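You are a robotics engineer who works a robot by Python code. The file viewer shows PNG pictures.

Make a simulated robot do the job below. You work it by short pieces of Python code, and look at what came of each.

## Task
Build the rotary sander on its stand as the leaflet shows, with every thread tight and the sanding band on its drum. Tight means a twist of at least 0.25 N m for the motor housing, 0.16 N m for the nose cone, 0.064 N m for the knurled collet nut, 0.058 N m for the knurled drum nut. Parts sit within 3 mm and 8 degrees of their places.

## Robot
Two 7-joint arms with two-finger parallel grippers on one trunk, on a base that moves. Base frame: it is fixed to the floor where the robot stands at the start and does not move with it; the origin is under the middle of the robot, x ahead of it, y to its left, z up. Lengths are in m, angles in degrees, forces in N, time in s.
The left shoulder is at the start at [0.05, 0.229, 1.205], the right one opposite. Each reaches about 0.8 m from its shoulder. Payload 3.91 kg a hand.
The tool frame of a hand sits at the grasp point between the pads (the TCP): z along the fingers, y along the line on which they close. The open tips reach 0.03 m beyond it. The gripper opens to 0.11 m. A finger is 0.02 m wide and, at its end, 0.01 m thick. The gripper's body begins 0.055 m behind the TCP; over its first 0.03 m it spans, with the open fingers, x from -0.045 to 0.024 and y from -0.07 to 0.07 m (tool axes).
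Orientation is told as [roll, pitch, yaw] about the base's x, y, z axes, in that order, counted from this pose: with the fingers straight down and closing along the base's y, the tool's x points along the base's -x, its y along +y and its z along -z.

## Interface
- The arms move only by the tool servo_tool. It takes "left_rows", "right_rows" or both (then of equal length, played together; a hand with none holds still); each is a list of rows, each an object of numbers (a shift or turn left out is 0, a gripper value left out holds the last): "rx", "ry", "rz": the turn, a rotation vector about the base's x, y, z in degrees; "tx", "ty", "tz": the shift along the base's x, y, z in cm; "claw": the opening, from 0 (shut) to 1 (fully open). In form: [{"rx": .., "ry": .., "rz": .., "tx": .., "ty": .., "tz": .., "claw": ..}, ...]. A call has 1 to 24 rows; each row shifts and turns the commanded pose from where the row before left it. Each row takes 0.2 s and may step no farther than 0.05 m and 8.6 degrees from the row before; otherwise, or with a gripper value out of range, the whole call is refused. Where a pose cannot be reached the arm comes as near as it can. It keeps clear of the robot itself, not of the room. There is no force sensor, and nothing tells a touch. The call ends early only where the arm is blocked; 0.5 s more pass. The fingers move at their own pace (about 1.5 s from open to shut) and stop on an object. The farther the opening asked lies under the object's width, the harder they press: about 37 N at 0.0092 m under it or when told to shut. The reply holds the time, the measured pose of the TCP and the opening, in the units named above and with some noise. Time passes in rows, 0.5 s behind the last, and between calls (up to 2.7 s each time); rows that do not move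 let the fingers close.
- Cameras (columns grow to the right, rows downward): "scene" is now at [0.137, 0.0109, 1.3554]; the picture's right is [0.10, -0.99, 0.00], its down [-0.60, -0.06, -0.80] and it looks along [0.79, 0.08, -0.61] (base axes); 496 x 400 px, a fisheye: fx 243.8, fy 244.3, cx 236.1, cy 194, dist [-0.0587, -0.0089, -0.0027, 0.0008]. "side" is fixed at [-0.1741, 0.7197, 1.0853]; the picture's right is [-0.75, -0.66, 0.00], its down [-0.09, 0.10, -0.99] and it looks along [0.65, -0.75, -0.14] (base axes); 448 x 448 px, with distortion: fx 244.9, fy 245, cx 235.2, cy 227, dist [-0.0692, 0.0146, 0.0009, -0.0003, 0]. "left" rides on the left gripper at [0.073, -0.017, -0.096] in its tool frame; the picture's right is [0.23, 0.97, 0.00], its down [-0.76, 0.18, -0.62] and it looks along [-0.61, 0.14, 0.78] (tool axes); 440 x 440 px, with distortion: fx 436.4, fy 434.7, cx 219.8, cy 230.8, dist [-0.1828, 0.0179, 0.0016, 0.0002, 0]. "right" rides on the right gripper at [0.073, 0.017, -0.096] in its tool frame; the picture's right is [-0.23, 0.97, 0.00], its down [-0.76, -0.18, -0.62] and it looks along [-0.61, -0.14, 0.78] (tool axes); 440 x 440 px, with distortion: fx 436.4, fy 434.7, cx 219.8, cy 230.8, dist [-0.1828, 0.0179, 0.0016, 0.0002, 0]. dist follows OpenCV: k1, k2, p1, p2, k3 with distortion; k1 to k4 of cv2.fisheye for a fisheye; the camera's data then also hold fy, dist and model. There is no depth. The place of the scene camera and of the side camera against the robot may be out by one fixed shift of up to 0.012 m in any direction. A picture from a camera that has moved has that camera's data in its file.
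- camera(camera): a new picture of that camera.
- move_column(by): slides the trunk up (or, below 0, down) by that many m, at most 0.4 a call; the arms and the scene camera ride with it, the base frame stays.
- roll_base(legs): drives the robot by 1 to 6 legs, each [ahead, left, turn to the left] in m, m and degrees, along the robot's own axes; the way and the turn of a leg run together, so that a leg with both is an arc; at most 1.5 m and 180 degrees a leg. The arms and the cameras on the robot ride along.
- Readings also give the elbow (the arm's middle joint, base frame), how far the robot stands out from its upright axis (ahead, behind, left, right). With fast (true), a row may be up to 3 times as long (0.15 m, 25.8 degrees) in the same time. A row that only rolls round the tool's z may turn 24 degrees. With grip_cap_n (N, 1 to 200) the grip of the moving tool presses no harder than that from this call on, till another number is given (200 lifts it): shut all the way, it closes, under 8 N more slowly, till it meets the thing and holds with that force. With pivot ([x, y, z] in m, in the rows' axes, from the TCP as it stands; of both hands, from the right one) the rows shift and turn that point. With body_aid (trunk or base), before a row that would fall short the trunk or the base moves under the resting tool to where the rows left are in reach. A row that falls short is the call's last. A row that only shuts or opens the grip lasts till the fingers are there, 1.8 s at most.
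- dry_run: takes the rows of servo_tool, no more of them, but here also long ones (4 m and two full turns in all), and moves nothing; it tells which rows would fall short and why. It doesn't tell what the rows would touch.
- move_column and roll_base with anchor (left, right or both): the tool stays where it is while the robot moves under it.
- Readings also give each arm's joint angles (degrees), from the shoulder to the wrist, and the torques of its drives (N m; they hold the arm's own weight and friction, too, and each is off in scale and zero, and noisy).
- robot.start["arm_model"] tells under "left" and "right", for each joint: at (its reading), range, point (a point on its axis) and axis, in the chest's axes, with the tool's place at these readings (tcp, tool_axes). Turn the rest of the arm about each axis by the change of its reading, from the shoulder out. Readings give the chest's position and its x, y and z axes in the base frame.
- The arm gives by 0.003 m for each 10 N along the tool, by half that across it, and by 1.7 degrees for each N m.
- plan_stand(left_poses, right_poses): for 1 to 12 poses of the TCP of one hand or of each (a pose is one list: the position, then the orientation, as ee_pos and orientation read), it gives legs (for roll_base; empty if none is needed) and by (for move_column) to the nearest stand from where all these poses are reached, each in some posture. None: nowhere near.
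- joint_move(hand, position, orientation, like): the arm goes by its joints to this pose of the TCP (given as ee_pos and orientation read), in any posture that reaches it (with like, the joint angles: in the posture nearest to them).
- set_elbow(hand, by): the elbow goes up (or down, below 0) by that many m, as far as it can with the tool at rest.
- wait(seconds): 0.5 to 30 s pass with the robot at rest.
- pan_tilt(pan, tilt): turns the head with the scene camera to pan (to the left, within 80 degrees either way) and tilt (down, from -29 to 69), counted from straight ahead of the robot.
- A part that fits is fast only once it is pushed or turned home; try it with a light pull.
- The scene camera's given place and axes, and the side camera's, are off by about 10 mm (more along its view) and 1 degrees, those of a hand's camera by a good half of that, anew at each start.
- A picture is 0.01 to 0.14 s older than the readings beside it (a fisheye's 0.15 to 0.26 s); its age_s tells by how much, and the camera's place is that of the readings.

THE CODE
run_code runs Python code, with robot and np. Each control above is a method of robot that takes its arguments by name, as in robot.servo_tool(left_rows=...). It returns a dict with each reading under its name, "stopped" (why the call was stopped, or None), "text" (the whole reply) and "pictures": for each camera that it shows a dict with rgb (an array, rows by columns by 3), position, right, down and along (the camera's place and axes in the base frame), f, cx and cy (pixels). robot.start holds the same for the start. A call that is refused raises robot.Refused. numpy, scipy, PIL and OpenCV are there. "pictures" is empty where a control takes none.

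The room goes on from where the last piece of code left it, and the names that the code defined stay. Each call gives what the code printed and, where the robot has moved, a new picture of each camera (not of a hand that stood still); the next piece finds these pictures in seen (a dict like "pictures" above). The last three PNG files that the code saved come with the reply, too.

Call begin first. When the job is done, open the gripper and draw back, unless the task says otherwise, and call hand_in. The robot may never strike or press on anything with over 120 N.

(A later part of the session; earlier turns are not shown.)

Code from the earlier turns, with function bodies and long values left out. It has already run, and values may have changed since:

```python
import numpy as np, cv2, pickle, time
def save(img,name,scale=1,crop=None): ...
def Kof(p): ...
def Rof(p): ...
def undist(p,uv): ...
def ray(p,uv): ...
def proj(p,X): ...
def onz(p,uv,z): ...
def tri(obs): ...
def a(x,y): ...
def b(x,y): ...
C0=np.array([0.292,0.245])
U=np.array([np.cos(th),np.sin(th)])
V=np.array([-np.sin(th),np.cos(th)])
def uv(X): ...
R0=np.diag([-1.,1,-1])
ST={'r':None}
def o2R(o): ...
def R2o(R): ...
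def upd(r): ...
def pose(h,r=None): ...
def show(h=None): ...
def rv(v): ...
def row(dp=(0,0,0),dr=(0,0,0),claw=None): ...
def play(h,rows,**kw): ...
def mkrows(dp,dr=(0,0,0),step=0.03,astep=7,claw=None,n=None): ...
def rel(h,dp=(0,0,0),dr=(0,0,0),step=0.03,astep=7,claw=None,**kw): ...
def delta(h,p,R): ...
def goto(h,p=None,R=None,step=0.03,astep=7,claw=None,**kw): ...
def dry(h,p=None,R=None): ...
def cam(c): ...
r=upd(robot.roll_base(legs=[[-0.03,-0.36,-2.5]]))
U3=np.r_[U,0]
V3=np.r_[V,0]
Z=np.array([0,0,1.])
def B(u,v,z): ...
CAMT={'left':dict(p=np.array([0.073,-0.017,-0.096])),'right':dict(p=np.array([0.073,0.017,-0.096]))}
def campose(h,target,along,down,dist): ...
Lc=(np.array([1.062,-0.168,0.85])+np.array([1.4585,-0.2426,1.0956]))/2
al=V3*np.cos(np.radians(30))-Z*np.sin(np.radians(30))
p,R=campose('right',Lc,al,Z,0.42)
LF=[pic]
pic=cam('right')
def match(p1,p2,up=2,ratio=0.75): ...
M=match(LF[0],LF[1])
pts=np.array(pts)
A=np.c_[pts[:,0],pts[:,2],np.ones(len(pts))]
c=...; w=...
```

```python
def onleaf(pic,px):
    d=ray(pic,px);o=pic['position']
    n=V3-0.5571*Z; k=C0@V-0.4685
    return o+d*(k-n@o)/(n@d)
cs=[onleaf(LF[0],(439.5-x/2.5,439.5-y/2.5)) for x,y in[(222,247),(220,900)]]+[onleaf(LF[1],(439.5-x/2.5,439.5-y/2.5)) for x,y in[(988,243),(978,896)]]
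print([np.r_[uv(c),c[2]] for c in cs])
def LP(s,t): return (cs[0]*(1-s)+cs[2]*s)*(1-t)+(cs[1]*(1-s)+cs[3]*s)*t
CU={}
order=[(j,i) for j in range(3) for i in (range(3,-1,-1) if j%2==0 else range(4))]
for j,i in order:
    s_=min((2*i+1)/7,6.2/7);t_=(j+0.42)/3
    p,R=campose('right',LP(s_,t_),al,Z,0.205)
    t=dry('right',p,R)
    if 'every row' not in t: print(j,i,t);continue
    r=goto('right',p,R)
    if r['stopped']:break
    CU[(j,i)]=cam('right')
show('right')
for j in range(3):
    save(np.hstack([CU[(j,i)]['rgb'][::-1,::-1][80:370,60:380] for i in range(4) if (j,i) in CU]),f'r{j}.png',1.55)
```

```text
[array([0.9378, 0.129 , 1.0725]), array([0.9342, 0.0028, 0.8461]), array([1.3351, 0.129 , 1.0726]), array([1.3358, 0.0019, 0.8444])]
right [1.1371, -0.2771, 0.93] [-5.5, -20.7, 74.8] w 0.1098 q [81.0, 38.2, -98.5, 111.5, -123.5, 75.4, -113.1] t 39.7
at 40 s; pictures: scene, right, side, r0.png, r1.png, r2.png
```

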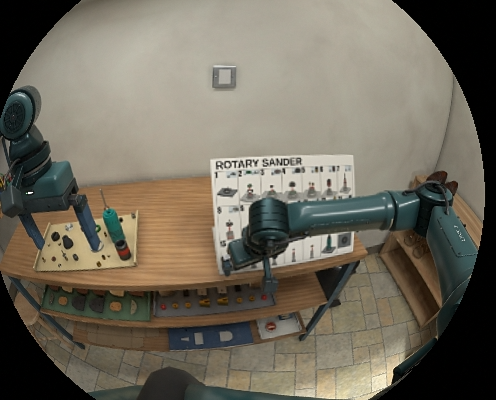

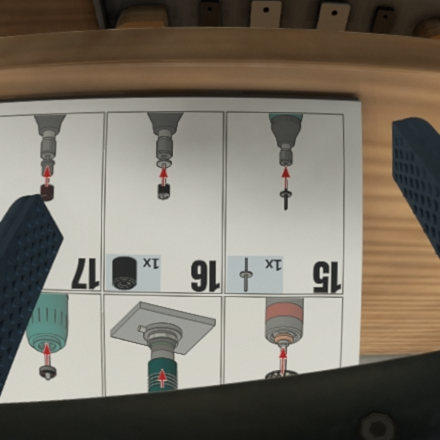

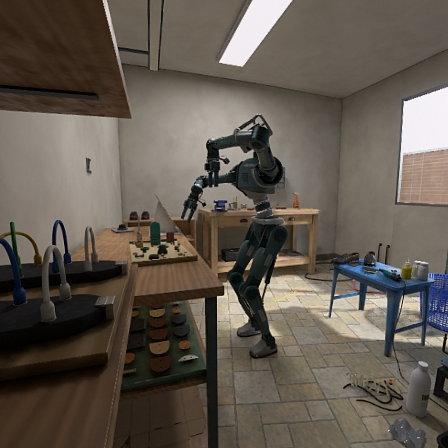

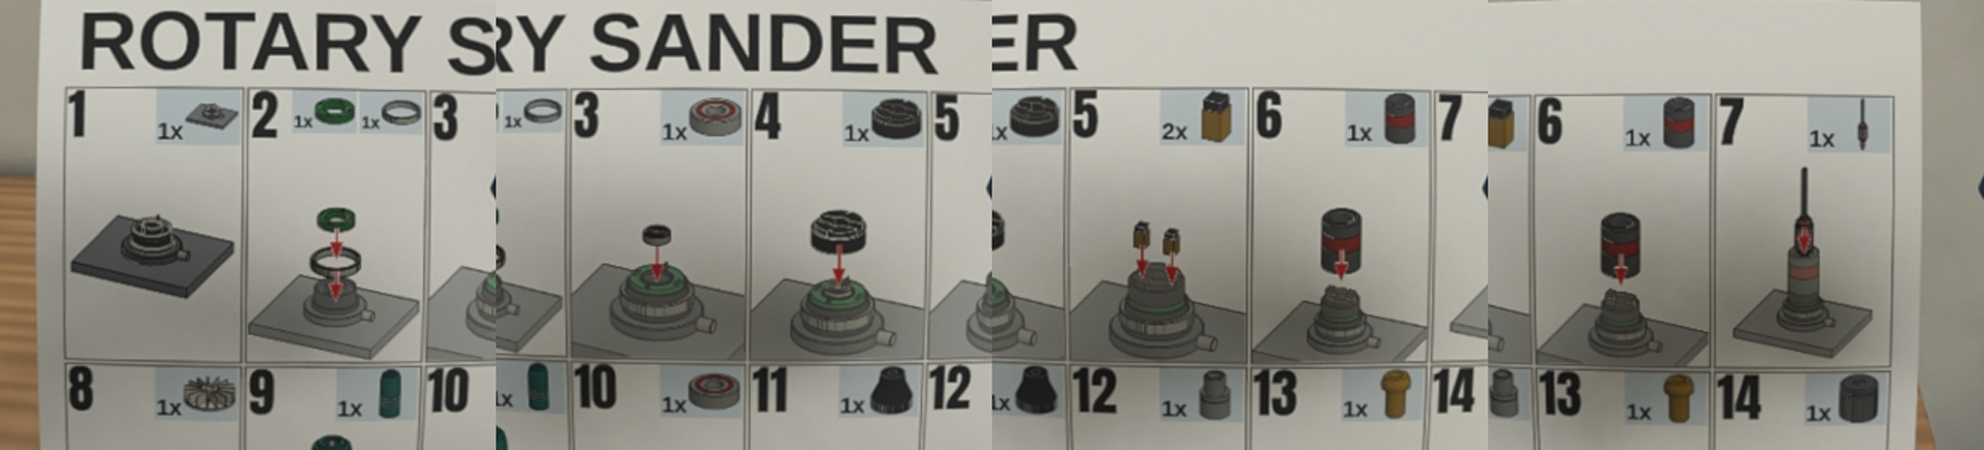

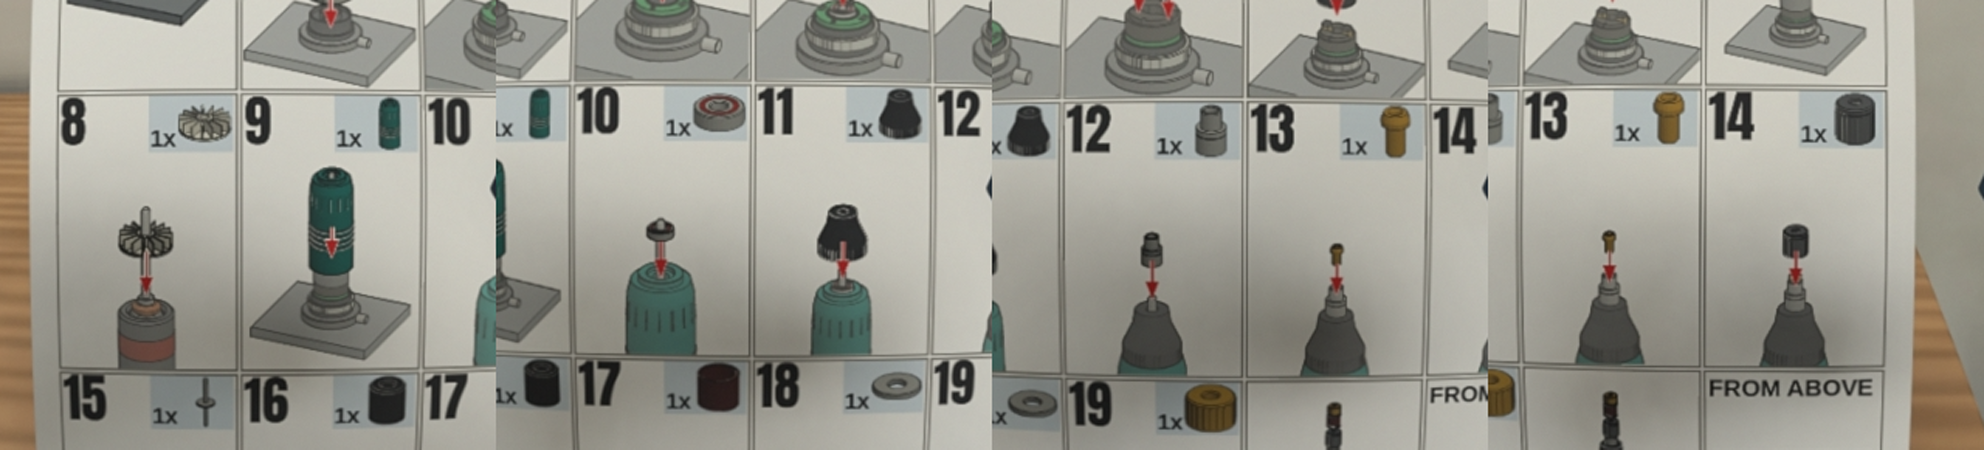

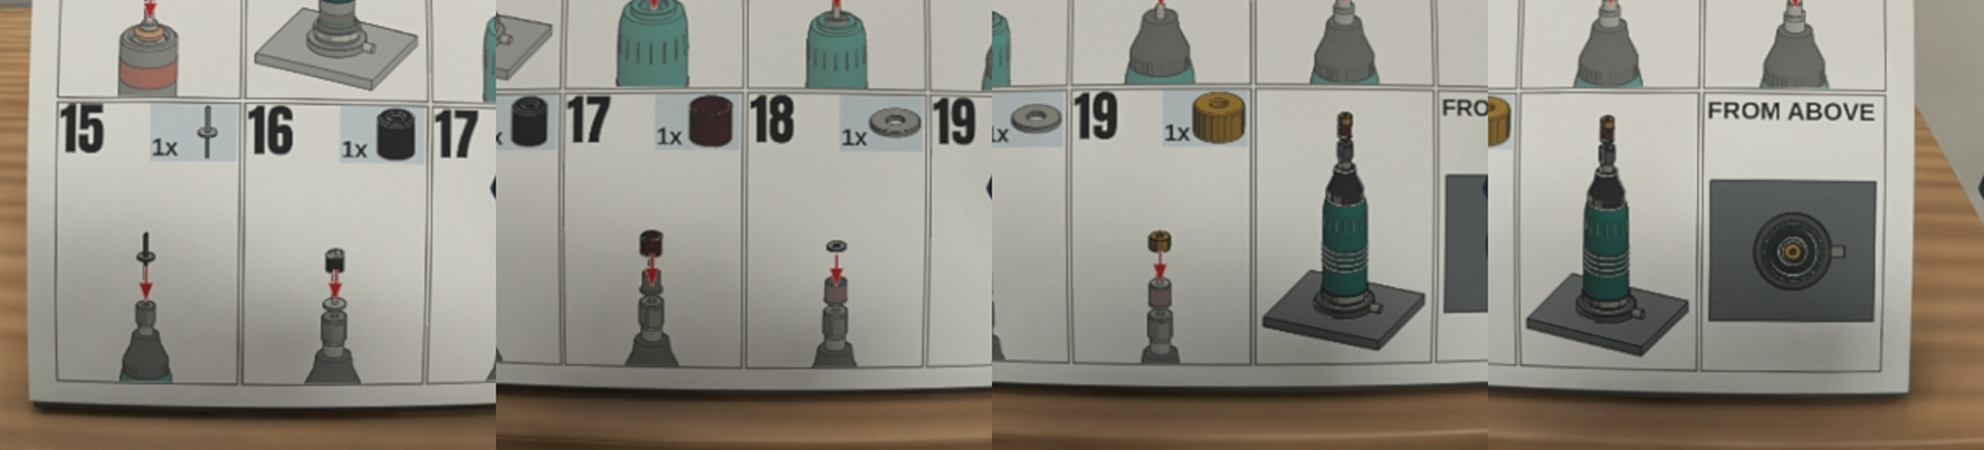

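```python
pickle.dump(dict(CU=CU,LF=LF),open('leaf.pkl','wb'))
def gam(im,g=0.6): return (255*(np.asarray(im)/255.)**g).astype(np.uint8)
for i in range(3):
    save(gam(CU[(0,i)]['rgb'][::-1,::-1][130:320,95:345],0.7),f'r{i}.png',5)
```

```text
at 40 s; pictures: r0.png, r1.png, r2.png
```

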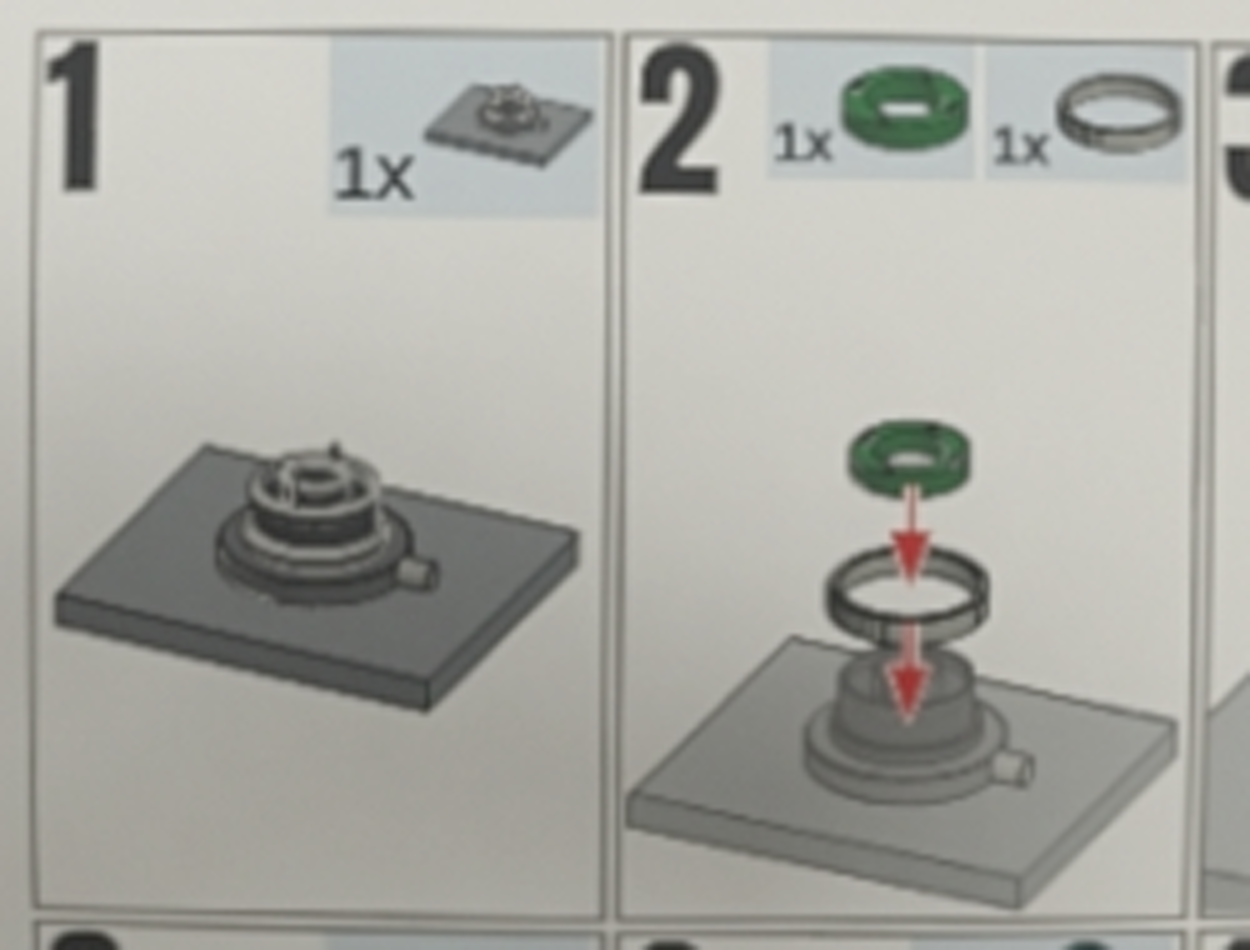

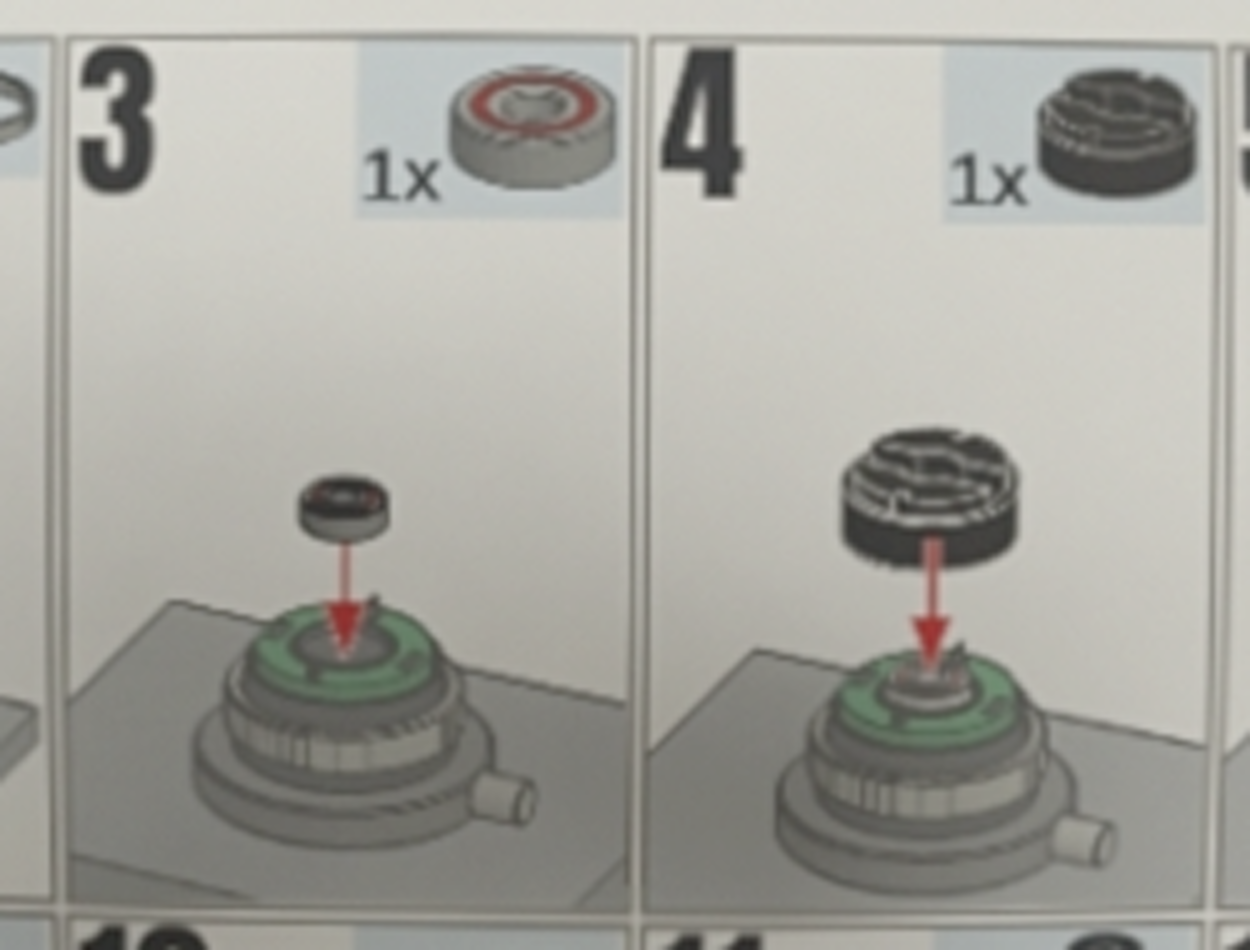

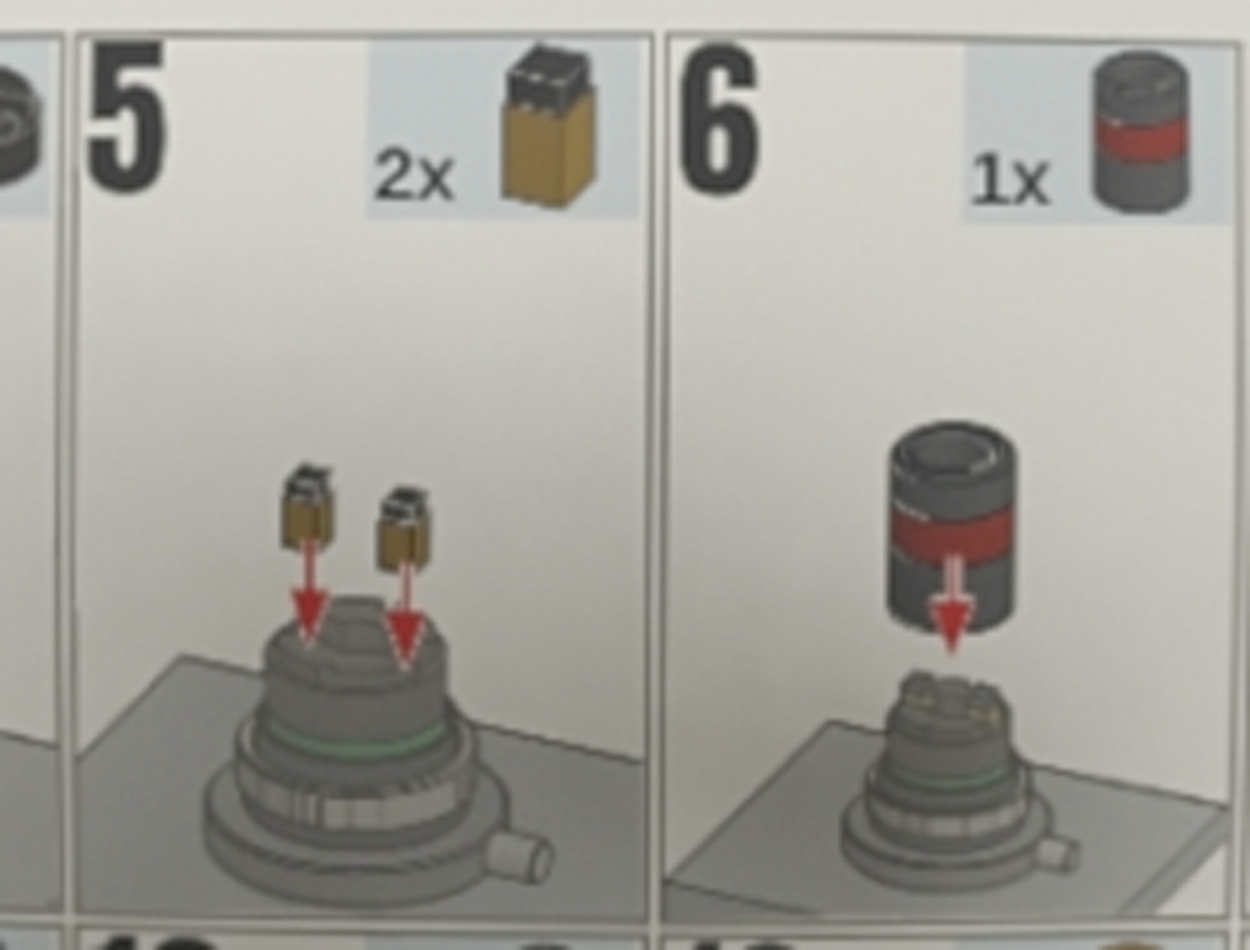

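```python
GP=np.array([[x,y,0.03] for x in(-.01,.01) for y in(-.066,.066)]+[[x,y,z] for x in(-.045,.024) for y in(-.07,.07) for z in(-.055,-.1)]+[[x,y,z] for x in (0.1,) for y in (-.04,.04) for z in(-.08,-.13)])
nL=(V3-0.5571*Z);kL=(C0@V-0.4685)/np.linalg.norm(nL);nL/=np.linalg.norm(nL)
def clrL(p,R): return (kL-(p+GP@R.T)@nL).min()
def calib_views(h,s0,specs):
    out=[]
    for roll,yaw,pit,dist in specs:
        Rm=rv(Z*yaw)@rv(U3*pit)
        a_=Rm@al; d_=rv(a_*roll)@Rm@Z
        p,R=campose(h,LP(s0,0.42),a_,d_,dist)
        c=clrL(p,R);t=dry(h,p,R)
        if c<0.05 or 'every row' not in t: print('skip',roll,yaw,pit,round(c,3),t[:100]);continue
        r=goto(h,p,R)
        if r['stopped']:break
        upd(robot.wait(seconds=0.5))
        out.append(cam(h))
    return out
rel('right',-V3*0.05+Z*0.08)
CR=calib_views('right',0.4,[(0,0,0,.3),(30,0,0,.28),(55,0,-10,.26),(20,25,-10,.26),(0,25,10,.26),(-25,20,-20,.26),(0,0,-30,.27),(-30,0,-10,.26),(-55,0,0,.26),(-20,-25,-10,.26),(0,-25,10,.27),(0,0,20,.27),(0,0,0,.35)])
print(len(CR));show('right')
save(np.vstack([np.hstack([c['rgb'] for c in CR[i:i+4]]) for i in range(0,len(CR)-3,4)]),'a.png',0.6)
```

```text
skip -25 20 -20 0.065 right hand would fall short: row 4, 5, 6 (row 4: joint 7 at its end (1 is at the shoulder); short by
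12
right [1.1894, -0.3958, 1.0907] [-4.8, -20.7, 74.8] w 0.1098 q [109.9, 65.4, -97.8, 134.1, -96.7, 83.8, -123.9] t 65.6
at 66 s; pictures: scene, right, side, a.png
```

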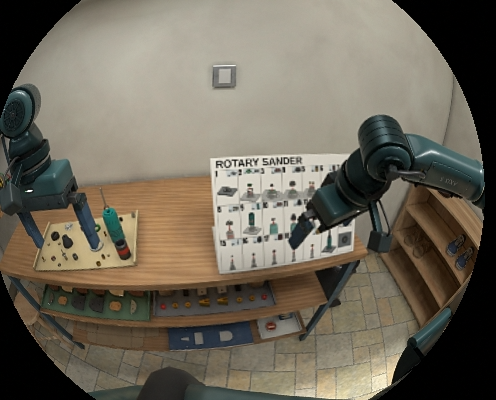

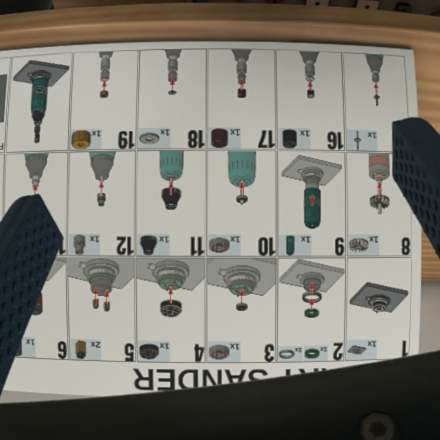

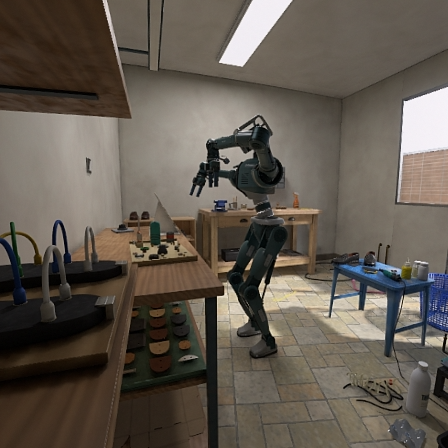

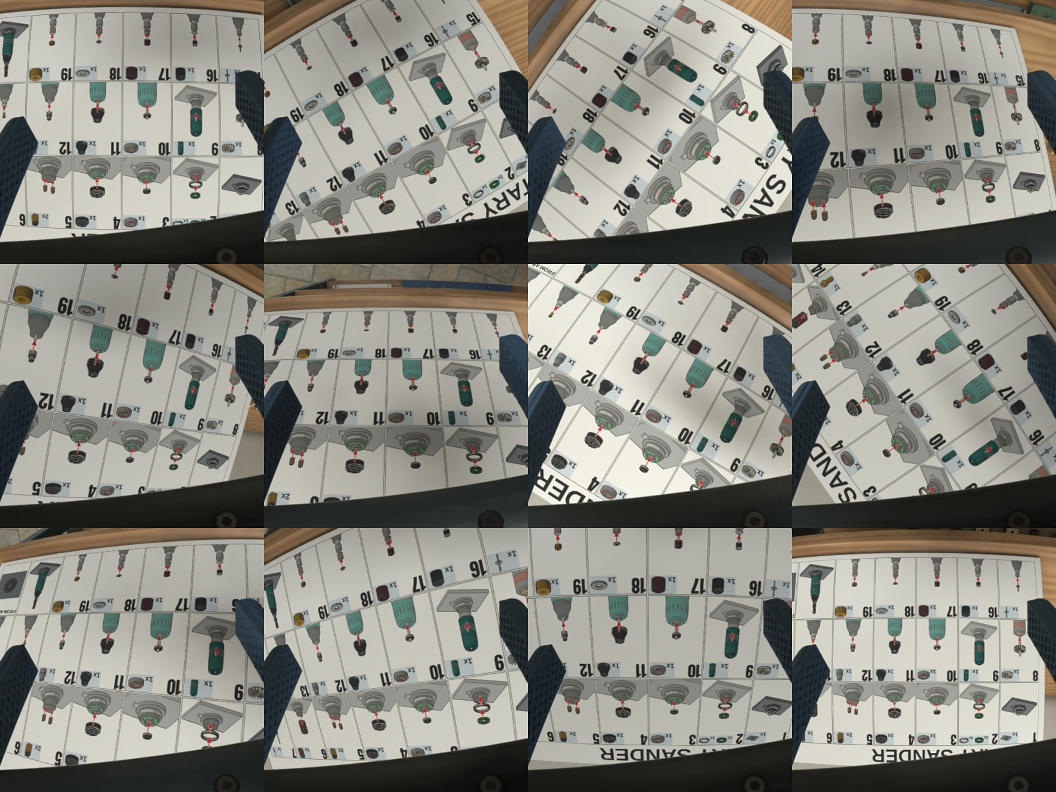

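```python
from scipy.optimize import least_squares
pickle.dump(dict(CU=CU,LF=LF,CR=CR),open('leaf.pkl','wb'))
def feats(p,up=2):
    g=cv2.resize(cv2.cvtColor(p['rgb'],cv2.COLOR_RGB2GRAY),None,fx=up,fy=up,interpolation=cv2.INTER_CUBIC)
    k,d=cv2.SIFT_create(enable_precise_upscale=True).detectAndCompute(g,None)
    return (np.array([x.pt for x in k])+.5)/up-.5,d
def pairs(views,pairsidx,check):
    F=[feats(v) for v in views];out=[]
    for i,j in pairsidx:
        ms=cv2.BFMatcher().knnMatch(F[i][1],F[j][1],k=2)
        m=np.array([(a.queryIdx,a.trainIdx) for a,b in ms if a.distance<0.7*b.distance])
        if len(m)<15: continue
        u1=F[i][0][m[:,0]];u2=F[j][0][m[:,1]]
        ok=(np.linalg.norm(u1-u2,axis=1)>3)&check(views[i],views[j],u1,u2)
        if ok.sum()<15: continue
        u1=u1[ok];u2=u2[ok];n1=undist(views[i],u1);n2=undist(views[j],u2)
        H,inl=cv2.findHomography(n1,n2,cv2.RANSAC,1.0/436);inl=inl.ravel()>0
        if inl.sum()<15: continue
        idx=np.where(inl)[0];idx=np.random.RandomState(0).permutation(idx)[:60]
        out.append((i,j,n1[idx],n2[idx]))
    return out
def chkL(a,b,u1,u2):
    d=ray(a,u1);o=a['position'];X=o+d*((kL-nL@o)/(d@nL))[:,None]
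    return (np.linalg.norm(proj(b,X)-u2,axis=1)<45)&(X[:,2]>0.85)&(X[:,2]<1.09)
def planefit(views,PR,n0,k0,per=False,x0=None,sp=0.0005,sr=0.1):
    Rs=[Rof(v) for v in views];ps=[np.array(v['position']) for v in views];N=len(views)
    e1=np.cross(n0,[0.3,0.5,0.8]);e1/=np.linalg.norm(e1);e2=np.cross(n0,e1)
    def poses(x):
        o=[]
        for i in range(N):
            p=ps[i]+Rs[i]@x[:3];R=Rs[i]@rv(x[3:6])
            if per:
                y=x[9+6*i:15+6*i];c=p+R[:,2]*0.122
                p=c+rv(y[3:])@(p-c)+y[:3];R=rv(y[3:])@R
            o.append((p,R))
        return o
    def res(x):
        n=n0+x[6]*e1+x[7]*e2;k=k0+x[8];P=poses(x);out=[]
        for i,j,a,b in PR:
            d=np.c_[a,np.ones(len(a))]@P[i][1].T;o=P[i][0]
            X=o+d*((k-n@o)/(d@n))[:,None];Xc=(X-P[j][0])@P[j][1]
            out.append(((Xc[:,:2]/Xc[:,2:]-b)*436).ravel())
        if per: out.append((x[9:].reshape(-1,6)/np.array([sp]*3+[sr]*3)).ravel()*1.0)
        return np.concatenate(out)
    x=np.zeros(9+(6*N if per else 0))
    if x0 is not None: x[:9]=x0[:9]
    s=least_squares(res,x,x_scale='jac',loss='soft_l1')
    return s
VW=CR+list(CU.values())
PR=pairs(VW,[(i,j) for i in range(len(VW)) for j in range(i+1,len(VW)) if (j-i)<=2 or i in(0,11)],chkL)
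print(len(PR))
s1=planefit(VW,PR,nL,kL);print(s1.x,np.sqrt(np.mean(s1.fun**2)))
s2=planefit(VW,PR,nL,kL,True,s1.x);print(s2.x[:9],np.sqrt(np.mean(s2.fun**2)))
print(s2.x[9:].reshape(-1,6)*[1000,1000,1000,1,1,1])
```

```text
72
[ 0.0016 -0.0018  0.0115  0.7012  0.2416 -0.2247  0.0073  0.0162  0.006 ] 2.110032206940422
[ 0.0029 -0.0036  0.0113  0.3437 -0.1215 -0.2127  0.004   0.0164  0.0018] 0.31431906568986195
[[-0.3507  1.9001 -2.1431 -0.0287  0.0052  0.0427]
 [ 0.0627  0.0624  0.256   0.0284  0.0063 -0.0381]
 [-0.025   0.8351 -0.2599  0.0753  0.004   0.0415]
 [-1.1418 -0.5283 -0.3715  0.0281  0.1233  0.0171]
 [ 1.034  -0.1316  0.2393  0.0963  0.0502 -0.0702]
 [ 0.1019  0.3633 -0.8298 -0.0403 -0.0853 -0.0048]
 [ 0.2185 -0.9191  0.6214 -0.0215  0.0251 -0.0453]
 [-0.1108  0.3194 -0.3303  0.0024  0.038  -0.0456]
 [ 0.4891  0.6075  1.2876  0.0182 -0.0537 -0.0505]
 [ 0.26   -1.0657  0.1985  0.0611 -0.0939  0.0603]
 [ 0.269  -0.0851 -1.0935 -0.059   0.0161 -0.0017]
 [-0.4012  0.2156 -0.6887 -0.0083 -0.0028  0.075 ]
 [ 0.271   0.234  -0.3502  0.0044 -0.0048 -0.054 ]
 [-0.2285 -0.2714 -0.8034 -0.0405  0.0015 -0.0111]
 [-0.3707  0.2133  0.8617  0.0257 -0.0451  0.0009]
 [-1.1436 -0.0094  0.6392 -0.0511 -0.0682  0.0783]
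 [ 0.6955  0.1488  1.2295  0.0156 -0.1242  0.0671]
 [ 0.2611 -0.2426  0.141  -0.0048  0.0374 -0.0359]
 [ 0.163  -0.2879 -0.0143 -0.0103  0.005  -0.0087]
 [ 0.4662  0.1603 -0.1068 -0.0094  0.0741 -0.0816]
 [ 0.443  -0.0141  1.9524  0.0242  0.0556 -0.045 ]
 [-1.2844 -0.0273 -0.5479 -0.0292  0.0437  0.0514]
 [-0.6369 -0.3941  0.6042 -0.0391 -0.0483  0.032 ]
 [-0.4137 -0.3602 -0.0001 -0.0157 -0.1365 -0.0002]]
at 66 s; pictures: none, as the robot has not moved
```

```python
p,R=campose('right',LP(0.4,0.42),al,Z,0.23);goto('right',p,R)
T=[];cmd=np.zeros(3);cmds=[];reads=[]
mv=[(0,0,0),(0,0,0),(1,0,0),(1,0,0),(-1,0,0),(-1,0,0),(0,0,1),(0,0,-1),(0,-.3,0),(0,-.3,0),(0,-.3,0),(0,.9,0),(0,0,20),(0,0,-20),(20,0,0),(-20,0,0),(0,-20,0),(0,20,0),(0,0,0)]
for m in mv:
    m=np.array(m)/1000.;cmd=cmd+m
    rel('right',m);T.append(cam('right'));cmds.append(cmd.copy());reads.append(np.r_[pose('right')[0],ST['r']['right_orientation']])
def corr(v,x):
    v=dict(v);R=Rof(v);v['position']=np.array(v['position'])+R@x[:3];R=R@rv(x[3:6]);v['right'],v['down'],v['along']=R.T;return v
xs=s2.x;e1=np.cross(nL,[0.3,0.5,0.8]);e1/=np.linalg.norm(e1);e2=np.cross(nL,e1);nL2=nL+xs[6]*e1+xs[7]*e2;kL2=kL+xs[8]
ref=corr(T[0],xs);g0=cv2.cvtColor(ref['rgb'],cv2.COLOR_RGB2GRAY)
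mask=np.zeros((440,440),np.uint8);mask[30:310,110:350]=255
c0=cv2.goodFeaturesToTrack(g0,300,0.02,6,mask=mask)
d=ray(ref,c0[:,0]);X=ref['position']+d*((kL2-nL2@ref['position'])/(d@nL2))[:,None]
for v,c,rd in zip(T,cmds,reads):
    g=cv2.cvtColor(v['rgb'],cv2.COLOR_RGB2GRAY);vv=corr(v,xs)
    init=proj(vv,X).astype(np.float32).reshape(-1,1,2)
    c1,st,er=cv2.calcOpticalFlowPyrLK(g0,g,c0,init,winSize=(15,15),maxLevel=1,flags=cv2.OPTFLOW_USE_INITIAL_FLOW)
    n=undist(v,c1[:,0]);Rr=Rof(ref);tc=ref['position']+Rr[:,2]*0.122
    def f(y):
        Rm=rv(y[3:]);p=tc+y[:3]+Rm@(ref['position']-tc);Xc=(X-p)@(Rm@Rr);return ((Xc[:,:2]/Xc[:,2:]-n)*436).ravel()
    s=least_squares(f,np.r_[c,0,0,0],x_scale=[1e-3]*3+[.1]*3,loss='cauchy',f_scale=0.2)
    print('cmd',c*1000,'vis',np.round(s.x[:3]*1000,2),np.round(s.x[3:],2),'read',np.round((rd-reads[0])[:3]*1000,1),np.round((rd-reads[0])[3:],1),'pic',np.round((v['position']-T[0]['position'])*1000,1))
```

```text
cmd [0. 0. 0.] vis [-0. -0. -0.] [ 0. -0.  0.] read [0. 0. 0.] [0. 0. 0.] pic [0. 0. 0.]
cmd [0. 0. 0.] vis [-0.06  0.18 -0.05] [ 0.04 -0.04 -0.05] read [-0.2 -0.2  0. ] [0. 0. 0.] pic [-0.1 -0.3  0. ]
cmd [1. 0. 0.] vis [ 0.23  0.06 -0.14] [ 0.04 -0.06 -0.05] read [ 0.8 -0.6 -0.7] [0. 0. 0.] pic [0.9 0.1 0.9]
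cmd [2. 0. 0.] vis [ 1.26  0.1  -0.08] [ 0.   -0.01 -0.04] read [1.9 0.  0.2] [0. 0. 0.] pic [0.9 1.  1.1]
cmd [1. 0. 0.] vis [1.29 0.16 1.42] [ 0.04 -0.03 -0.06] read [ 1.6 -1.1  1.4] [0. 0. 0.] pic [0.2 0.1 2.3]
cmd [0. 0. 0.] vis [ 0.8  -0.27  1.88] [ 0.02  0.   -0.02] read [1.8 0.6 1.3] [0. 0. 0.] pic [ 0.1 -1.4  1.7]
cmd [0. 0. 1.] vis [ 0.13 -1.08  2.48] [ 0.07 -0.05 -0.06] read [ 0.4 -1.8  3.3] [0. 0. 0.] pic [-1.7 -1.4  2.7]
cmd [0. 0. 0.] vis [-0.04 -1.32  2.65] [ 0.08 -0.04 -0.05] read [ 0.5 -2.   1.3] [0. 0. 0.] pic [-0.8 -1.6  2.6]
cmd [ 0.  -0.3  0. ] vis [-0.05 -1.31  2.1 ] [ 0.04 -0.03 -0.07] read [ 0.5 -2.   1.2] [0. 0. 0.] pic [-0.8 -1.5  2.5]
cmd [ 0.  -0.6  0. ] vis [-0.12 -1.25  2.06] [ 0.04 -0.03 -0.07] read [ 0.4 -2.   1.2] [0. 0. 0.] pic [-0.9 -1.5  2.5]
cmd [ 0.  -0.9  0. ] vis [-0.23 -1.28  1.99] [ 0.08 -0.07 -0.08] read [ 0.4 -2.   1.2] [0. 0. 0.] pic [-0.9 -1.5  2.5]
cmd [0. 0. 0.] vis [ 0.4  -0.87  2.21] [ 0.06 -0.06 -0.06] read [ 1.3 -1.3  1.1] [0. 0. 0.] pic [-1.  -0.2  2.1]
cmd [ 0.  0. 20.] vis [ 0.45 -0.72 21.55] [ 0.13 -0.04  0.06] read [ 1.4  0.3 19.3] [0. 0. 0.] pic [ 1.   0.  20.4]
cmd [0. 0. 0.] vis [0.66 0.22 2.61] [-0.   -0.04 -0.11] read [ 1.2 -0.9  1.4] [0. 0. 0.] pic [-0.2 -0.2  1.9]
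cmd [20.  0.  0.] vis [18.6  -0.14  2.1 ] [ 0.03  0.12 -0.04] read [19.1 -1.3  3.1] [0.1 0.  0. ] pic [18.9 -0.6  2. ]
cmd [0. 0. 0.] vis [ 0.27 -0.73  3.09] [ 0.03 -0.12 -0.07] read [ 1.2 -0.6  3. ] [-0.1  0.   0. ] pic [-0.6 -0.4  3.1]
cmd [  0. -20.   0.] vis [  2.02 -20.71   2.79] [ 0.15  0.07 -0.01] read [  2.6 -19.7   1.8] [ 0.  -0.1  0. ] pic [  1.7 -20.2   2.8]
cmd [0. 0. 0.] vis [ 0.42 -0.05  2.27] [-0.1  -0.05 -0.04] read [ 0.8 -1.5  1.3] [0.  0.2 0. ] pic [-0.1  0.2  2.4]
cmd [0. 0. 0.] vis [ 0.47 -1.28  2.55] [ 0.1  -0.07 -0.08] read [ 0.8 -1.7  1.3] [0.1 0.  0.1] pic [-0.1  0.   2.3]
at 76 s; pictures: scene, right, side
```

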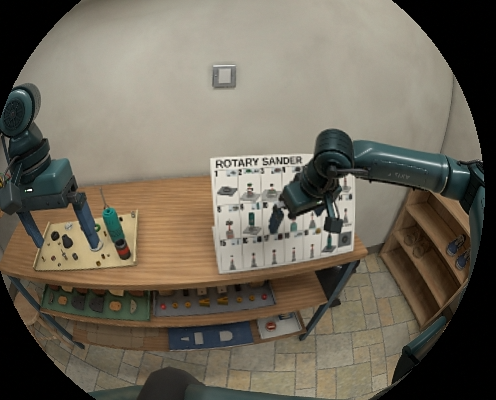

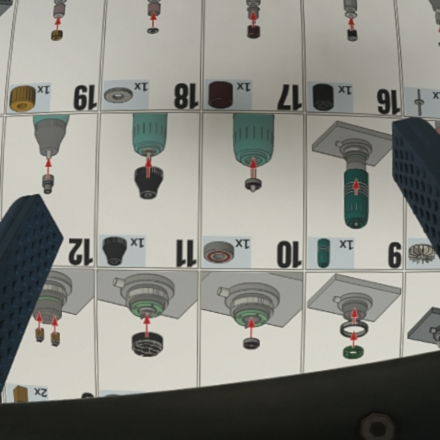

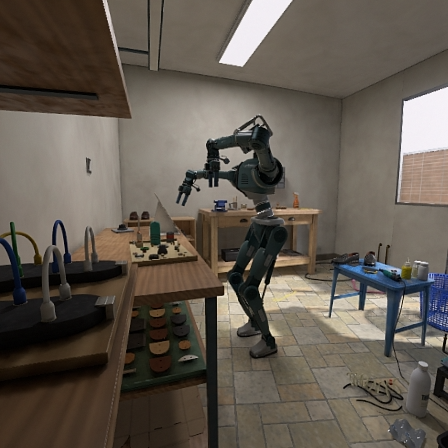

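```python
pickle.dump(dict(CU=CU,LF=LF,CR=CR,T=T),open('leaf.pkl','wb'))
rel('right',-V3*0.05+Z*0.08)
HD=60.7
def Rdown(yaw,pitch=0): return rv(Z*(HD+yaw))@rv([0,-pitch,0])@R0
p=B(1.1,-0.08,1.22);print(dry('right',p,Rdown(0)))
goto('right',p,Rdown(0));show()
r=upd(robot.move_column(by=0.07));print(r['text'])
p=B(1.08,0.15,1.25);print(dry('right',p,Rdown(0)))
```

```text
every row is in reach
left [0.8048, -0.205, 1.1447] [0.0, 0.0, 61.0] w 0.1103 q [127.9, 51.5, -108.6, 119.3, 115.7, -89.5, 63.9] t 78.3
right [1.2117, -0.3634, 1.2233] [-0.1, -0.2, 60.6] w 0.1098 q [121.4, 48.9, -93.4, 98.3, -66.1, 106.7, -127.3] t 78.3
t: 79.7
left_ee_pos: [0.8041, -0.2061, 1.2137]
left_orientation: [0.0, 0.0, 61.0]
left_gripper_width: 0.1103
left_joint angles: [127.6, 51.5, -108.4, 119.4, 115.5, -89.5, 64.0]
left_joint torques: [12.61, -1.38, 7.14, -3.72, 0.16, -0.17, -0.03]
left_elbow: [0.5055, -0.207, 1.3979]
right_ee_pos: [1.2116, -0.3639, 1.2923]
right_orientation: [0.1, 0.0, 60.7]
right_gripper_width: 0.1098
right_joint angles: [121.5, 48.9, -93.7, 98.4, -66.2, 106.5, -127.4]
right_joint torques: [9.8, -2.33, 4.43, -2.24, 0.05, 0.1, 0.17]
right_elbow: [1.306, -0.6318, 1.3919]
trunk travel left (down, up): [-0.496, 0.007]
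robot x, y, heading: [0.799, -0.6225, 61.0]
stands out: [0.474, 0.295, 0.525, 0.513]
chest position: [0.7994, -0.6224, 1.276]
chest axes: [[0.4856, 0.8742, -0.0003], [-0.8742, 0.4856, 0.0], [0.0001, 0.0002, 1.0]]
head pan, tilt: [-10.0, 35.1]
right hand would fall short: row 8 (row 8: joint 7 at its end (1 is at the shoulder); short by 0.02 m and 0.0 degrees; no clear posture reaches the last pose from here; it does with the base 0.1 m ahead and 0.0 to the left; it does with the tool turned by [29.0, 8.0, 0.0] degrees about the base axes; with body_aid the robot looks for a place from which the rows are in reach)
at 80 s; pictures: scene, right, left, side
```

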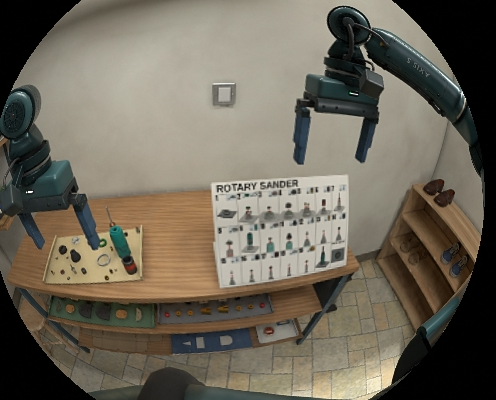

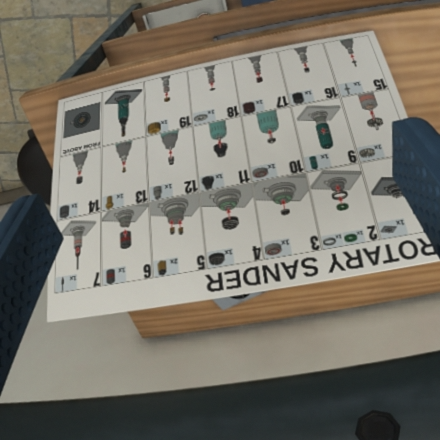

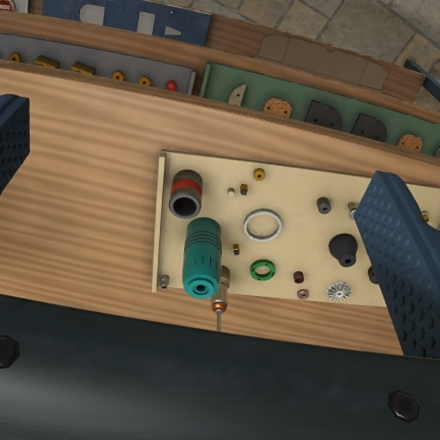

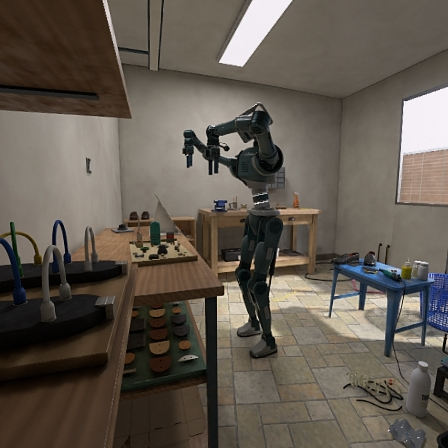

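```python
goto('right',B(1.27,-0.14,1.25),Rdown(-15));show('right')
r=upd(robot.roll_base(legs=[[0,-0.2,0]]));print(uv(r['robot x, y, heading']))
p,R=campose('left',LP(0.3,0.42),al,Z,0.33);print(dry('left',p,R))
goto('left',p,R)
CL=calib_views('left',0.3,[(0,0,0,.3),(-30,0,0,.28),(-55,0,-10,.26),(-20,-25,-10,.26),(0,-25,10,.26),(25,-20,-20,.26),(0,0,-30,.27),(30,0,-10,.26),(55,0,0,.26),(20,25,-10,.26),(0,25,10,.27),(0,0,20,.27),(0,0,0,.22),(-15,-10,-15,.24),(0,0,0,.35)])
print(len(CL));show()
PR=pairs(CL,[(i,j) for i in range(len(CL)) for j in range(i+1,len(CL)) if (j-i)<=2 or i in(0,)],chkL)
s1=planefit(CL,PR,nL,kL);print(s1.x,np.sqrt(np.mean(s1.fun**2)))
s3=planefit(CL,PR,nL,kL,True,s1.x,sp=0.0006,sr=0.05);print(s3.x[:9],np.sqrt(np.mean(s3.fun**2)))
print(s3.x[9:].reshape(-1,6)*[1000,1000,1000,1,1,1])
```

```text
right [1.3312, -0.4983, 1.2497] [0.0, 0.0, 45.7] w 0.1098 q [119.7, 78.6, -92.7, 106.7, -76.0, 113.3, -133.9] t 81.7
[ 1.0702 -0.5091]
every row is in reach
15
left [1.1549, -0.3791, 1.0929] [5.2, -20.7, 46.8] w 0.1103 q [120.1, 11.8, -117.3, 119.3, 85.1, -63.8, 93.3] t 116.7
right [1.5112, -0.5994, 1.2498] [0.0, 0.0, 45.7] w 0.1098 q [122.6, 78.0, -95.1, 106.1, -75.4, 113.7, -133.9] t 116.7
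[ 0.0091  0.002   0.0064 -0.1934 -0.8588 -0.3416  0.0039  0.0113  0.0083] 1.3273469156206277
[ 0.006   0.0026  0.0074 -0.1456 -0.3206 -0.1703  0.0041  0.0159  0.003 ] 0.28239265954757276
[[ 0.8511  0.4294 -0.516  -0.0254 -0.0411  0.0219]
 [-0.5208  0.4986 -0.4295  0.004   0.0168  0.0086]
 [ 0.3341  0.6248 -0.2032 -0.0232 -0.0687  0.0405]
 [-0.6532 -0.3413 -0.3408  0.0012  0.0133 -0.0063]
 [-0.7675 -0.0785 -0.5018 -0.0062  0.005   0.0236]
 [-0.3057  0.1982  0.2173 -0.0103 -0.0285  0.0391]
 [ 0.6006 -1.0442  0.0405  0.0009 -0.0162 -0.0393]
 [-0.0955  0.9026  0.0718  0.0259  0.0633 -0.0351]
 [ 1.4752 -0.159  -0.1721  0.0014  0.0043 -0.0127]
 [-0.9189  0.1739  0.0332  0.0003  0.0159  0.0227]
 [ 0.1725 -0.1409 -0.2003  0.012  -0.0178 -0.0012]
 [-0.115  -0.0652  0.9032  0.0059  0.0017 -0.0125]
 [-0.2239  0.2307  0.5322  0.0084  0.0099 -0.0024]
 [ 0.149  -1.3257  0.2456 -0.0161  0.0197 -0.0228]
 [ 0.607  -0.6426  0.8781  0.0187  0.0027 -0.0334]]
at 117 s; pictures: scene, right, left, side
```

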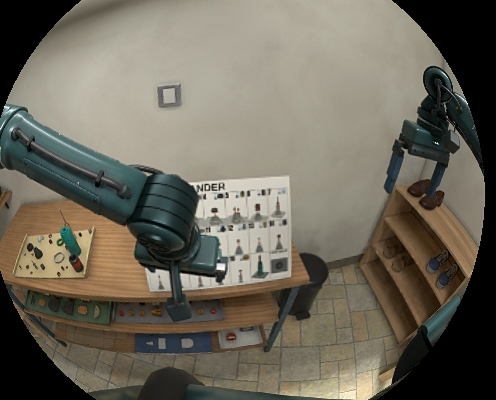

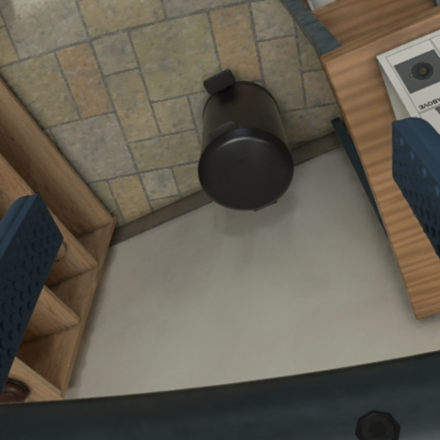

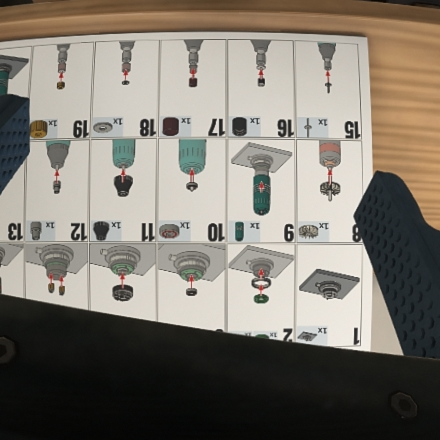

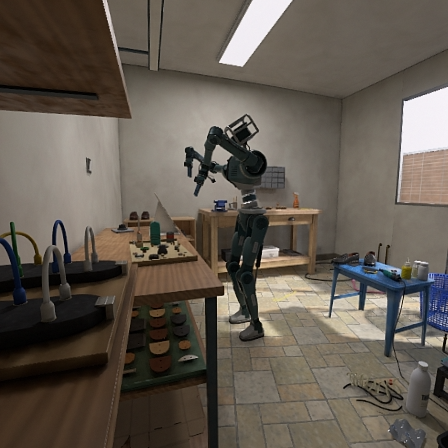

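```python
s2=planefit(VW,pairs(VW,[(i,j) for i in range(len(VW)) for j in range(i+1,len(VW)) if (j-i)<=2 or i in(0,11)],chkL),nL,kL,True,s2.x,sp=0.0006,sr=0.05)
CORR={'right':s2.x[:6].copy(),'left':s3.x[:6].copy()};print(CORR)
pickle.dump(dict(CU=CU,LF=LF,CR=CR,CL=CL,CORR=CORR),open('leaf.pkl','wb'))
def cam(c):
    p=dict(robot.camera(camera=c)['pictures'][c]);p['name']=c
    if c in CORR:
        p['raw']=(np.array(p['position']),Rof(p));p['tcp']=pose(c);p['q']=ST['r'][c+'_joint angles'];p['w']=ST['r'][c+'_gripper_width']
        p=corr(p,CORR[c])
    return p
goto('left',B(0.95,-0.1,1.27),Rdown(0))
r=upd(robot.roll_base(legs=[[0.13,0.05,0]]));print(uv(r['robot x, y, heading']),r['robot x, y, heading'])
p=B(1.05,0.2,1.22);print(dry('left',p,Rdown(-20)));show()
```

```text
{'right': array([ 0.0029, -0.0038,  0.0114,  0.3229, -0.1125, -0.1931]), 'left': array([ 0.006 ,  0.0026,  0.0074, -0.1456, -0.3206, -0.1703])}
[ 1.0195 -0.3782] [0.996, -0.5837, 60.6]
every row is in reach
left [1.0962, -0.1693, 1.2717] [-0.1, 0.0, 60.1] w 0.1103 q [131.2, 32.4, -107.1, 100.6, 124.7, -90.6, 62.7] t 120.3
right [1.5315, -0.4633, 1.2489] [-0.1, 0.0, 45.3] w 0.1098 q [122.5, 78.1, -95.1, 106.2, -75.4, 113.5, -133.9] t 120.3
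at 120 s; pictures: scene, right, left, side
```

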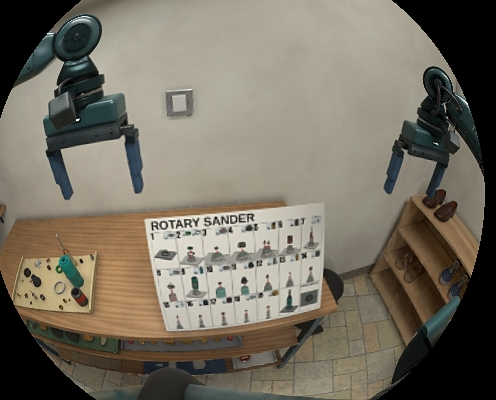

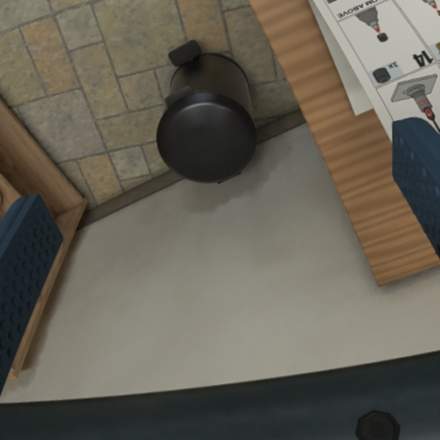

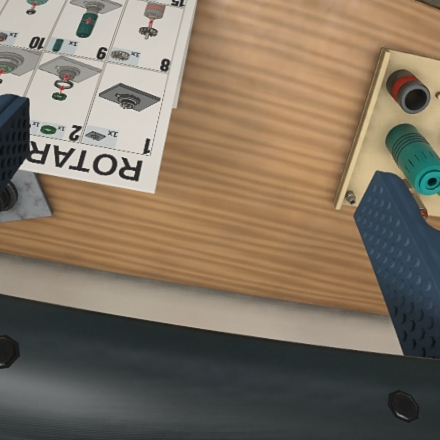

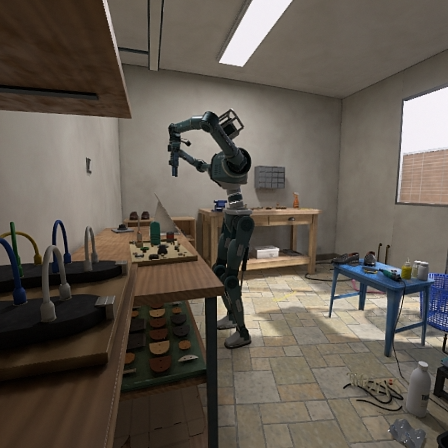

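```python
goto('left',B(1.05,0.2,1.22),Rdown(-20));show('left')
S=[cam('left')]
goto('left',B(0.95,0.22,1.2),Rdown(-45));show('left')
S.append(cam('left'))
save(np.hstack([s['rgb'] for s in S]),'a.png',2)
```

```text
left [1.3089, -0.0948, 1.2186] [0.0, 0.0, 40.8] w 0.1103 q [108.4, -12.7, -105.5, 26.7, 115.5, -97.6, 19.0] t 122.4
left [1.2246, -0.0269, 1.198] [0.1, -0.3, 15.4] w 0.1103 q [108.2, 6.8, -105.4, 46.6, 111.9, -92.9, -7.3] t 123.6
at 124 s; pictures: scene, left, side, a.png
```

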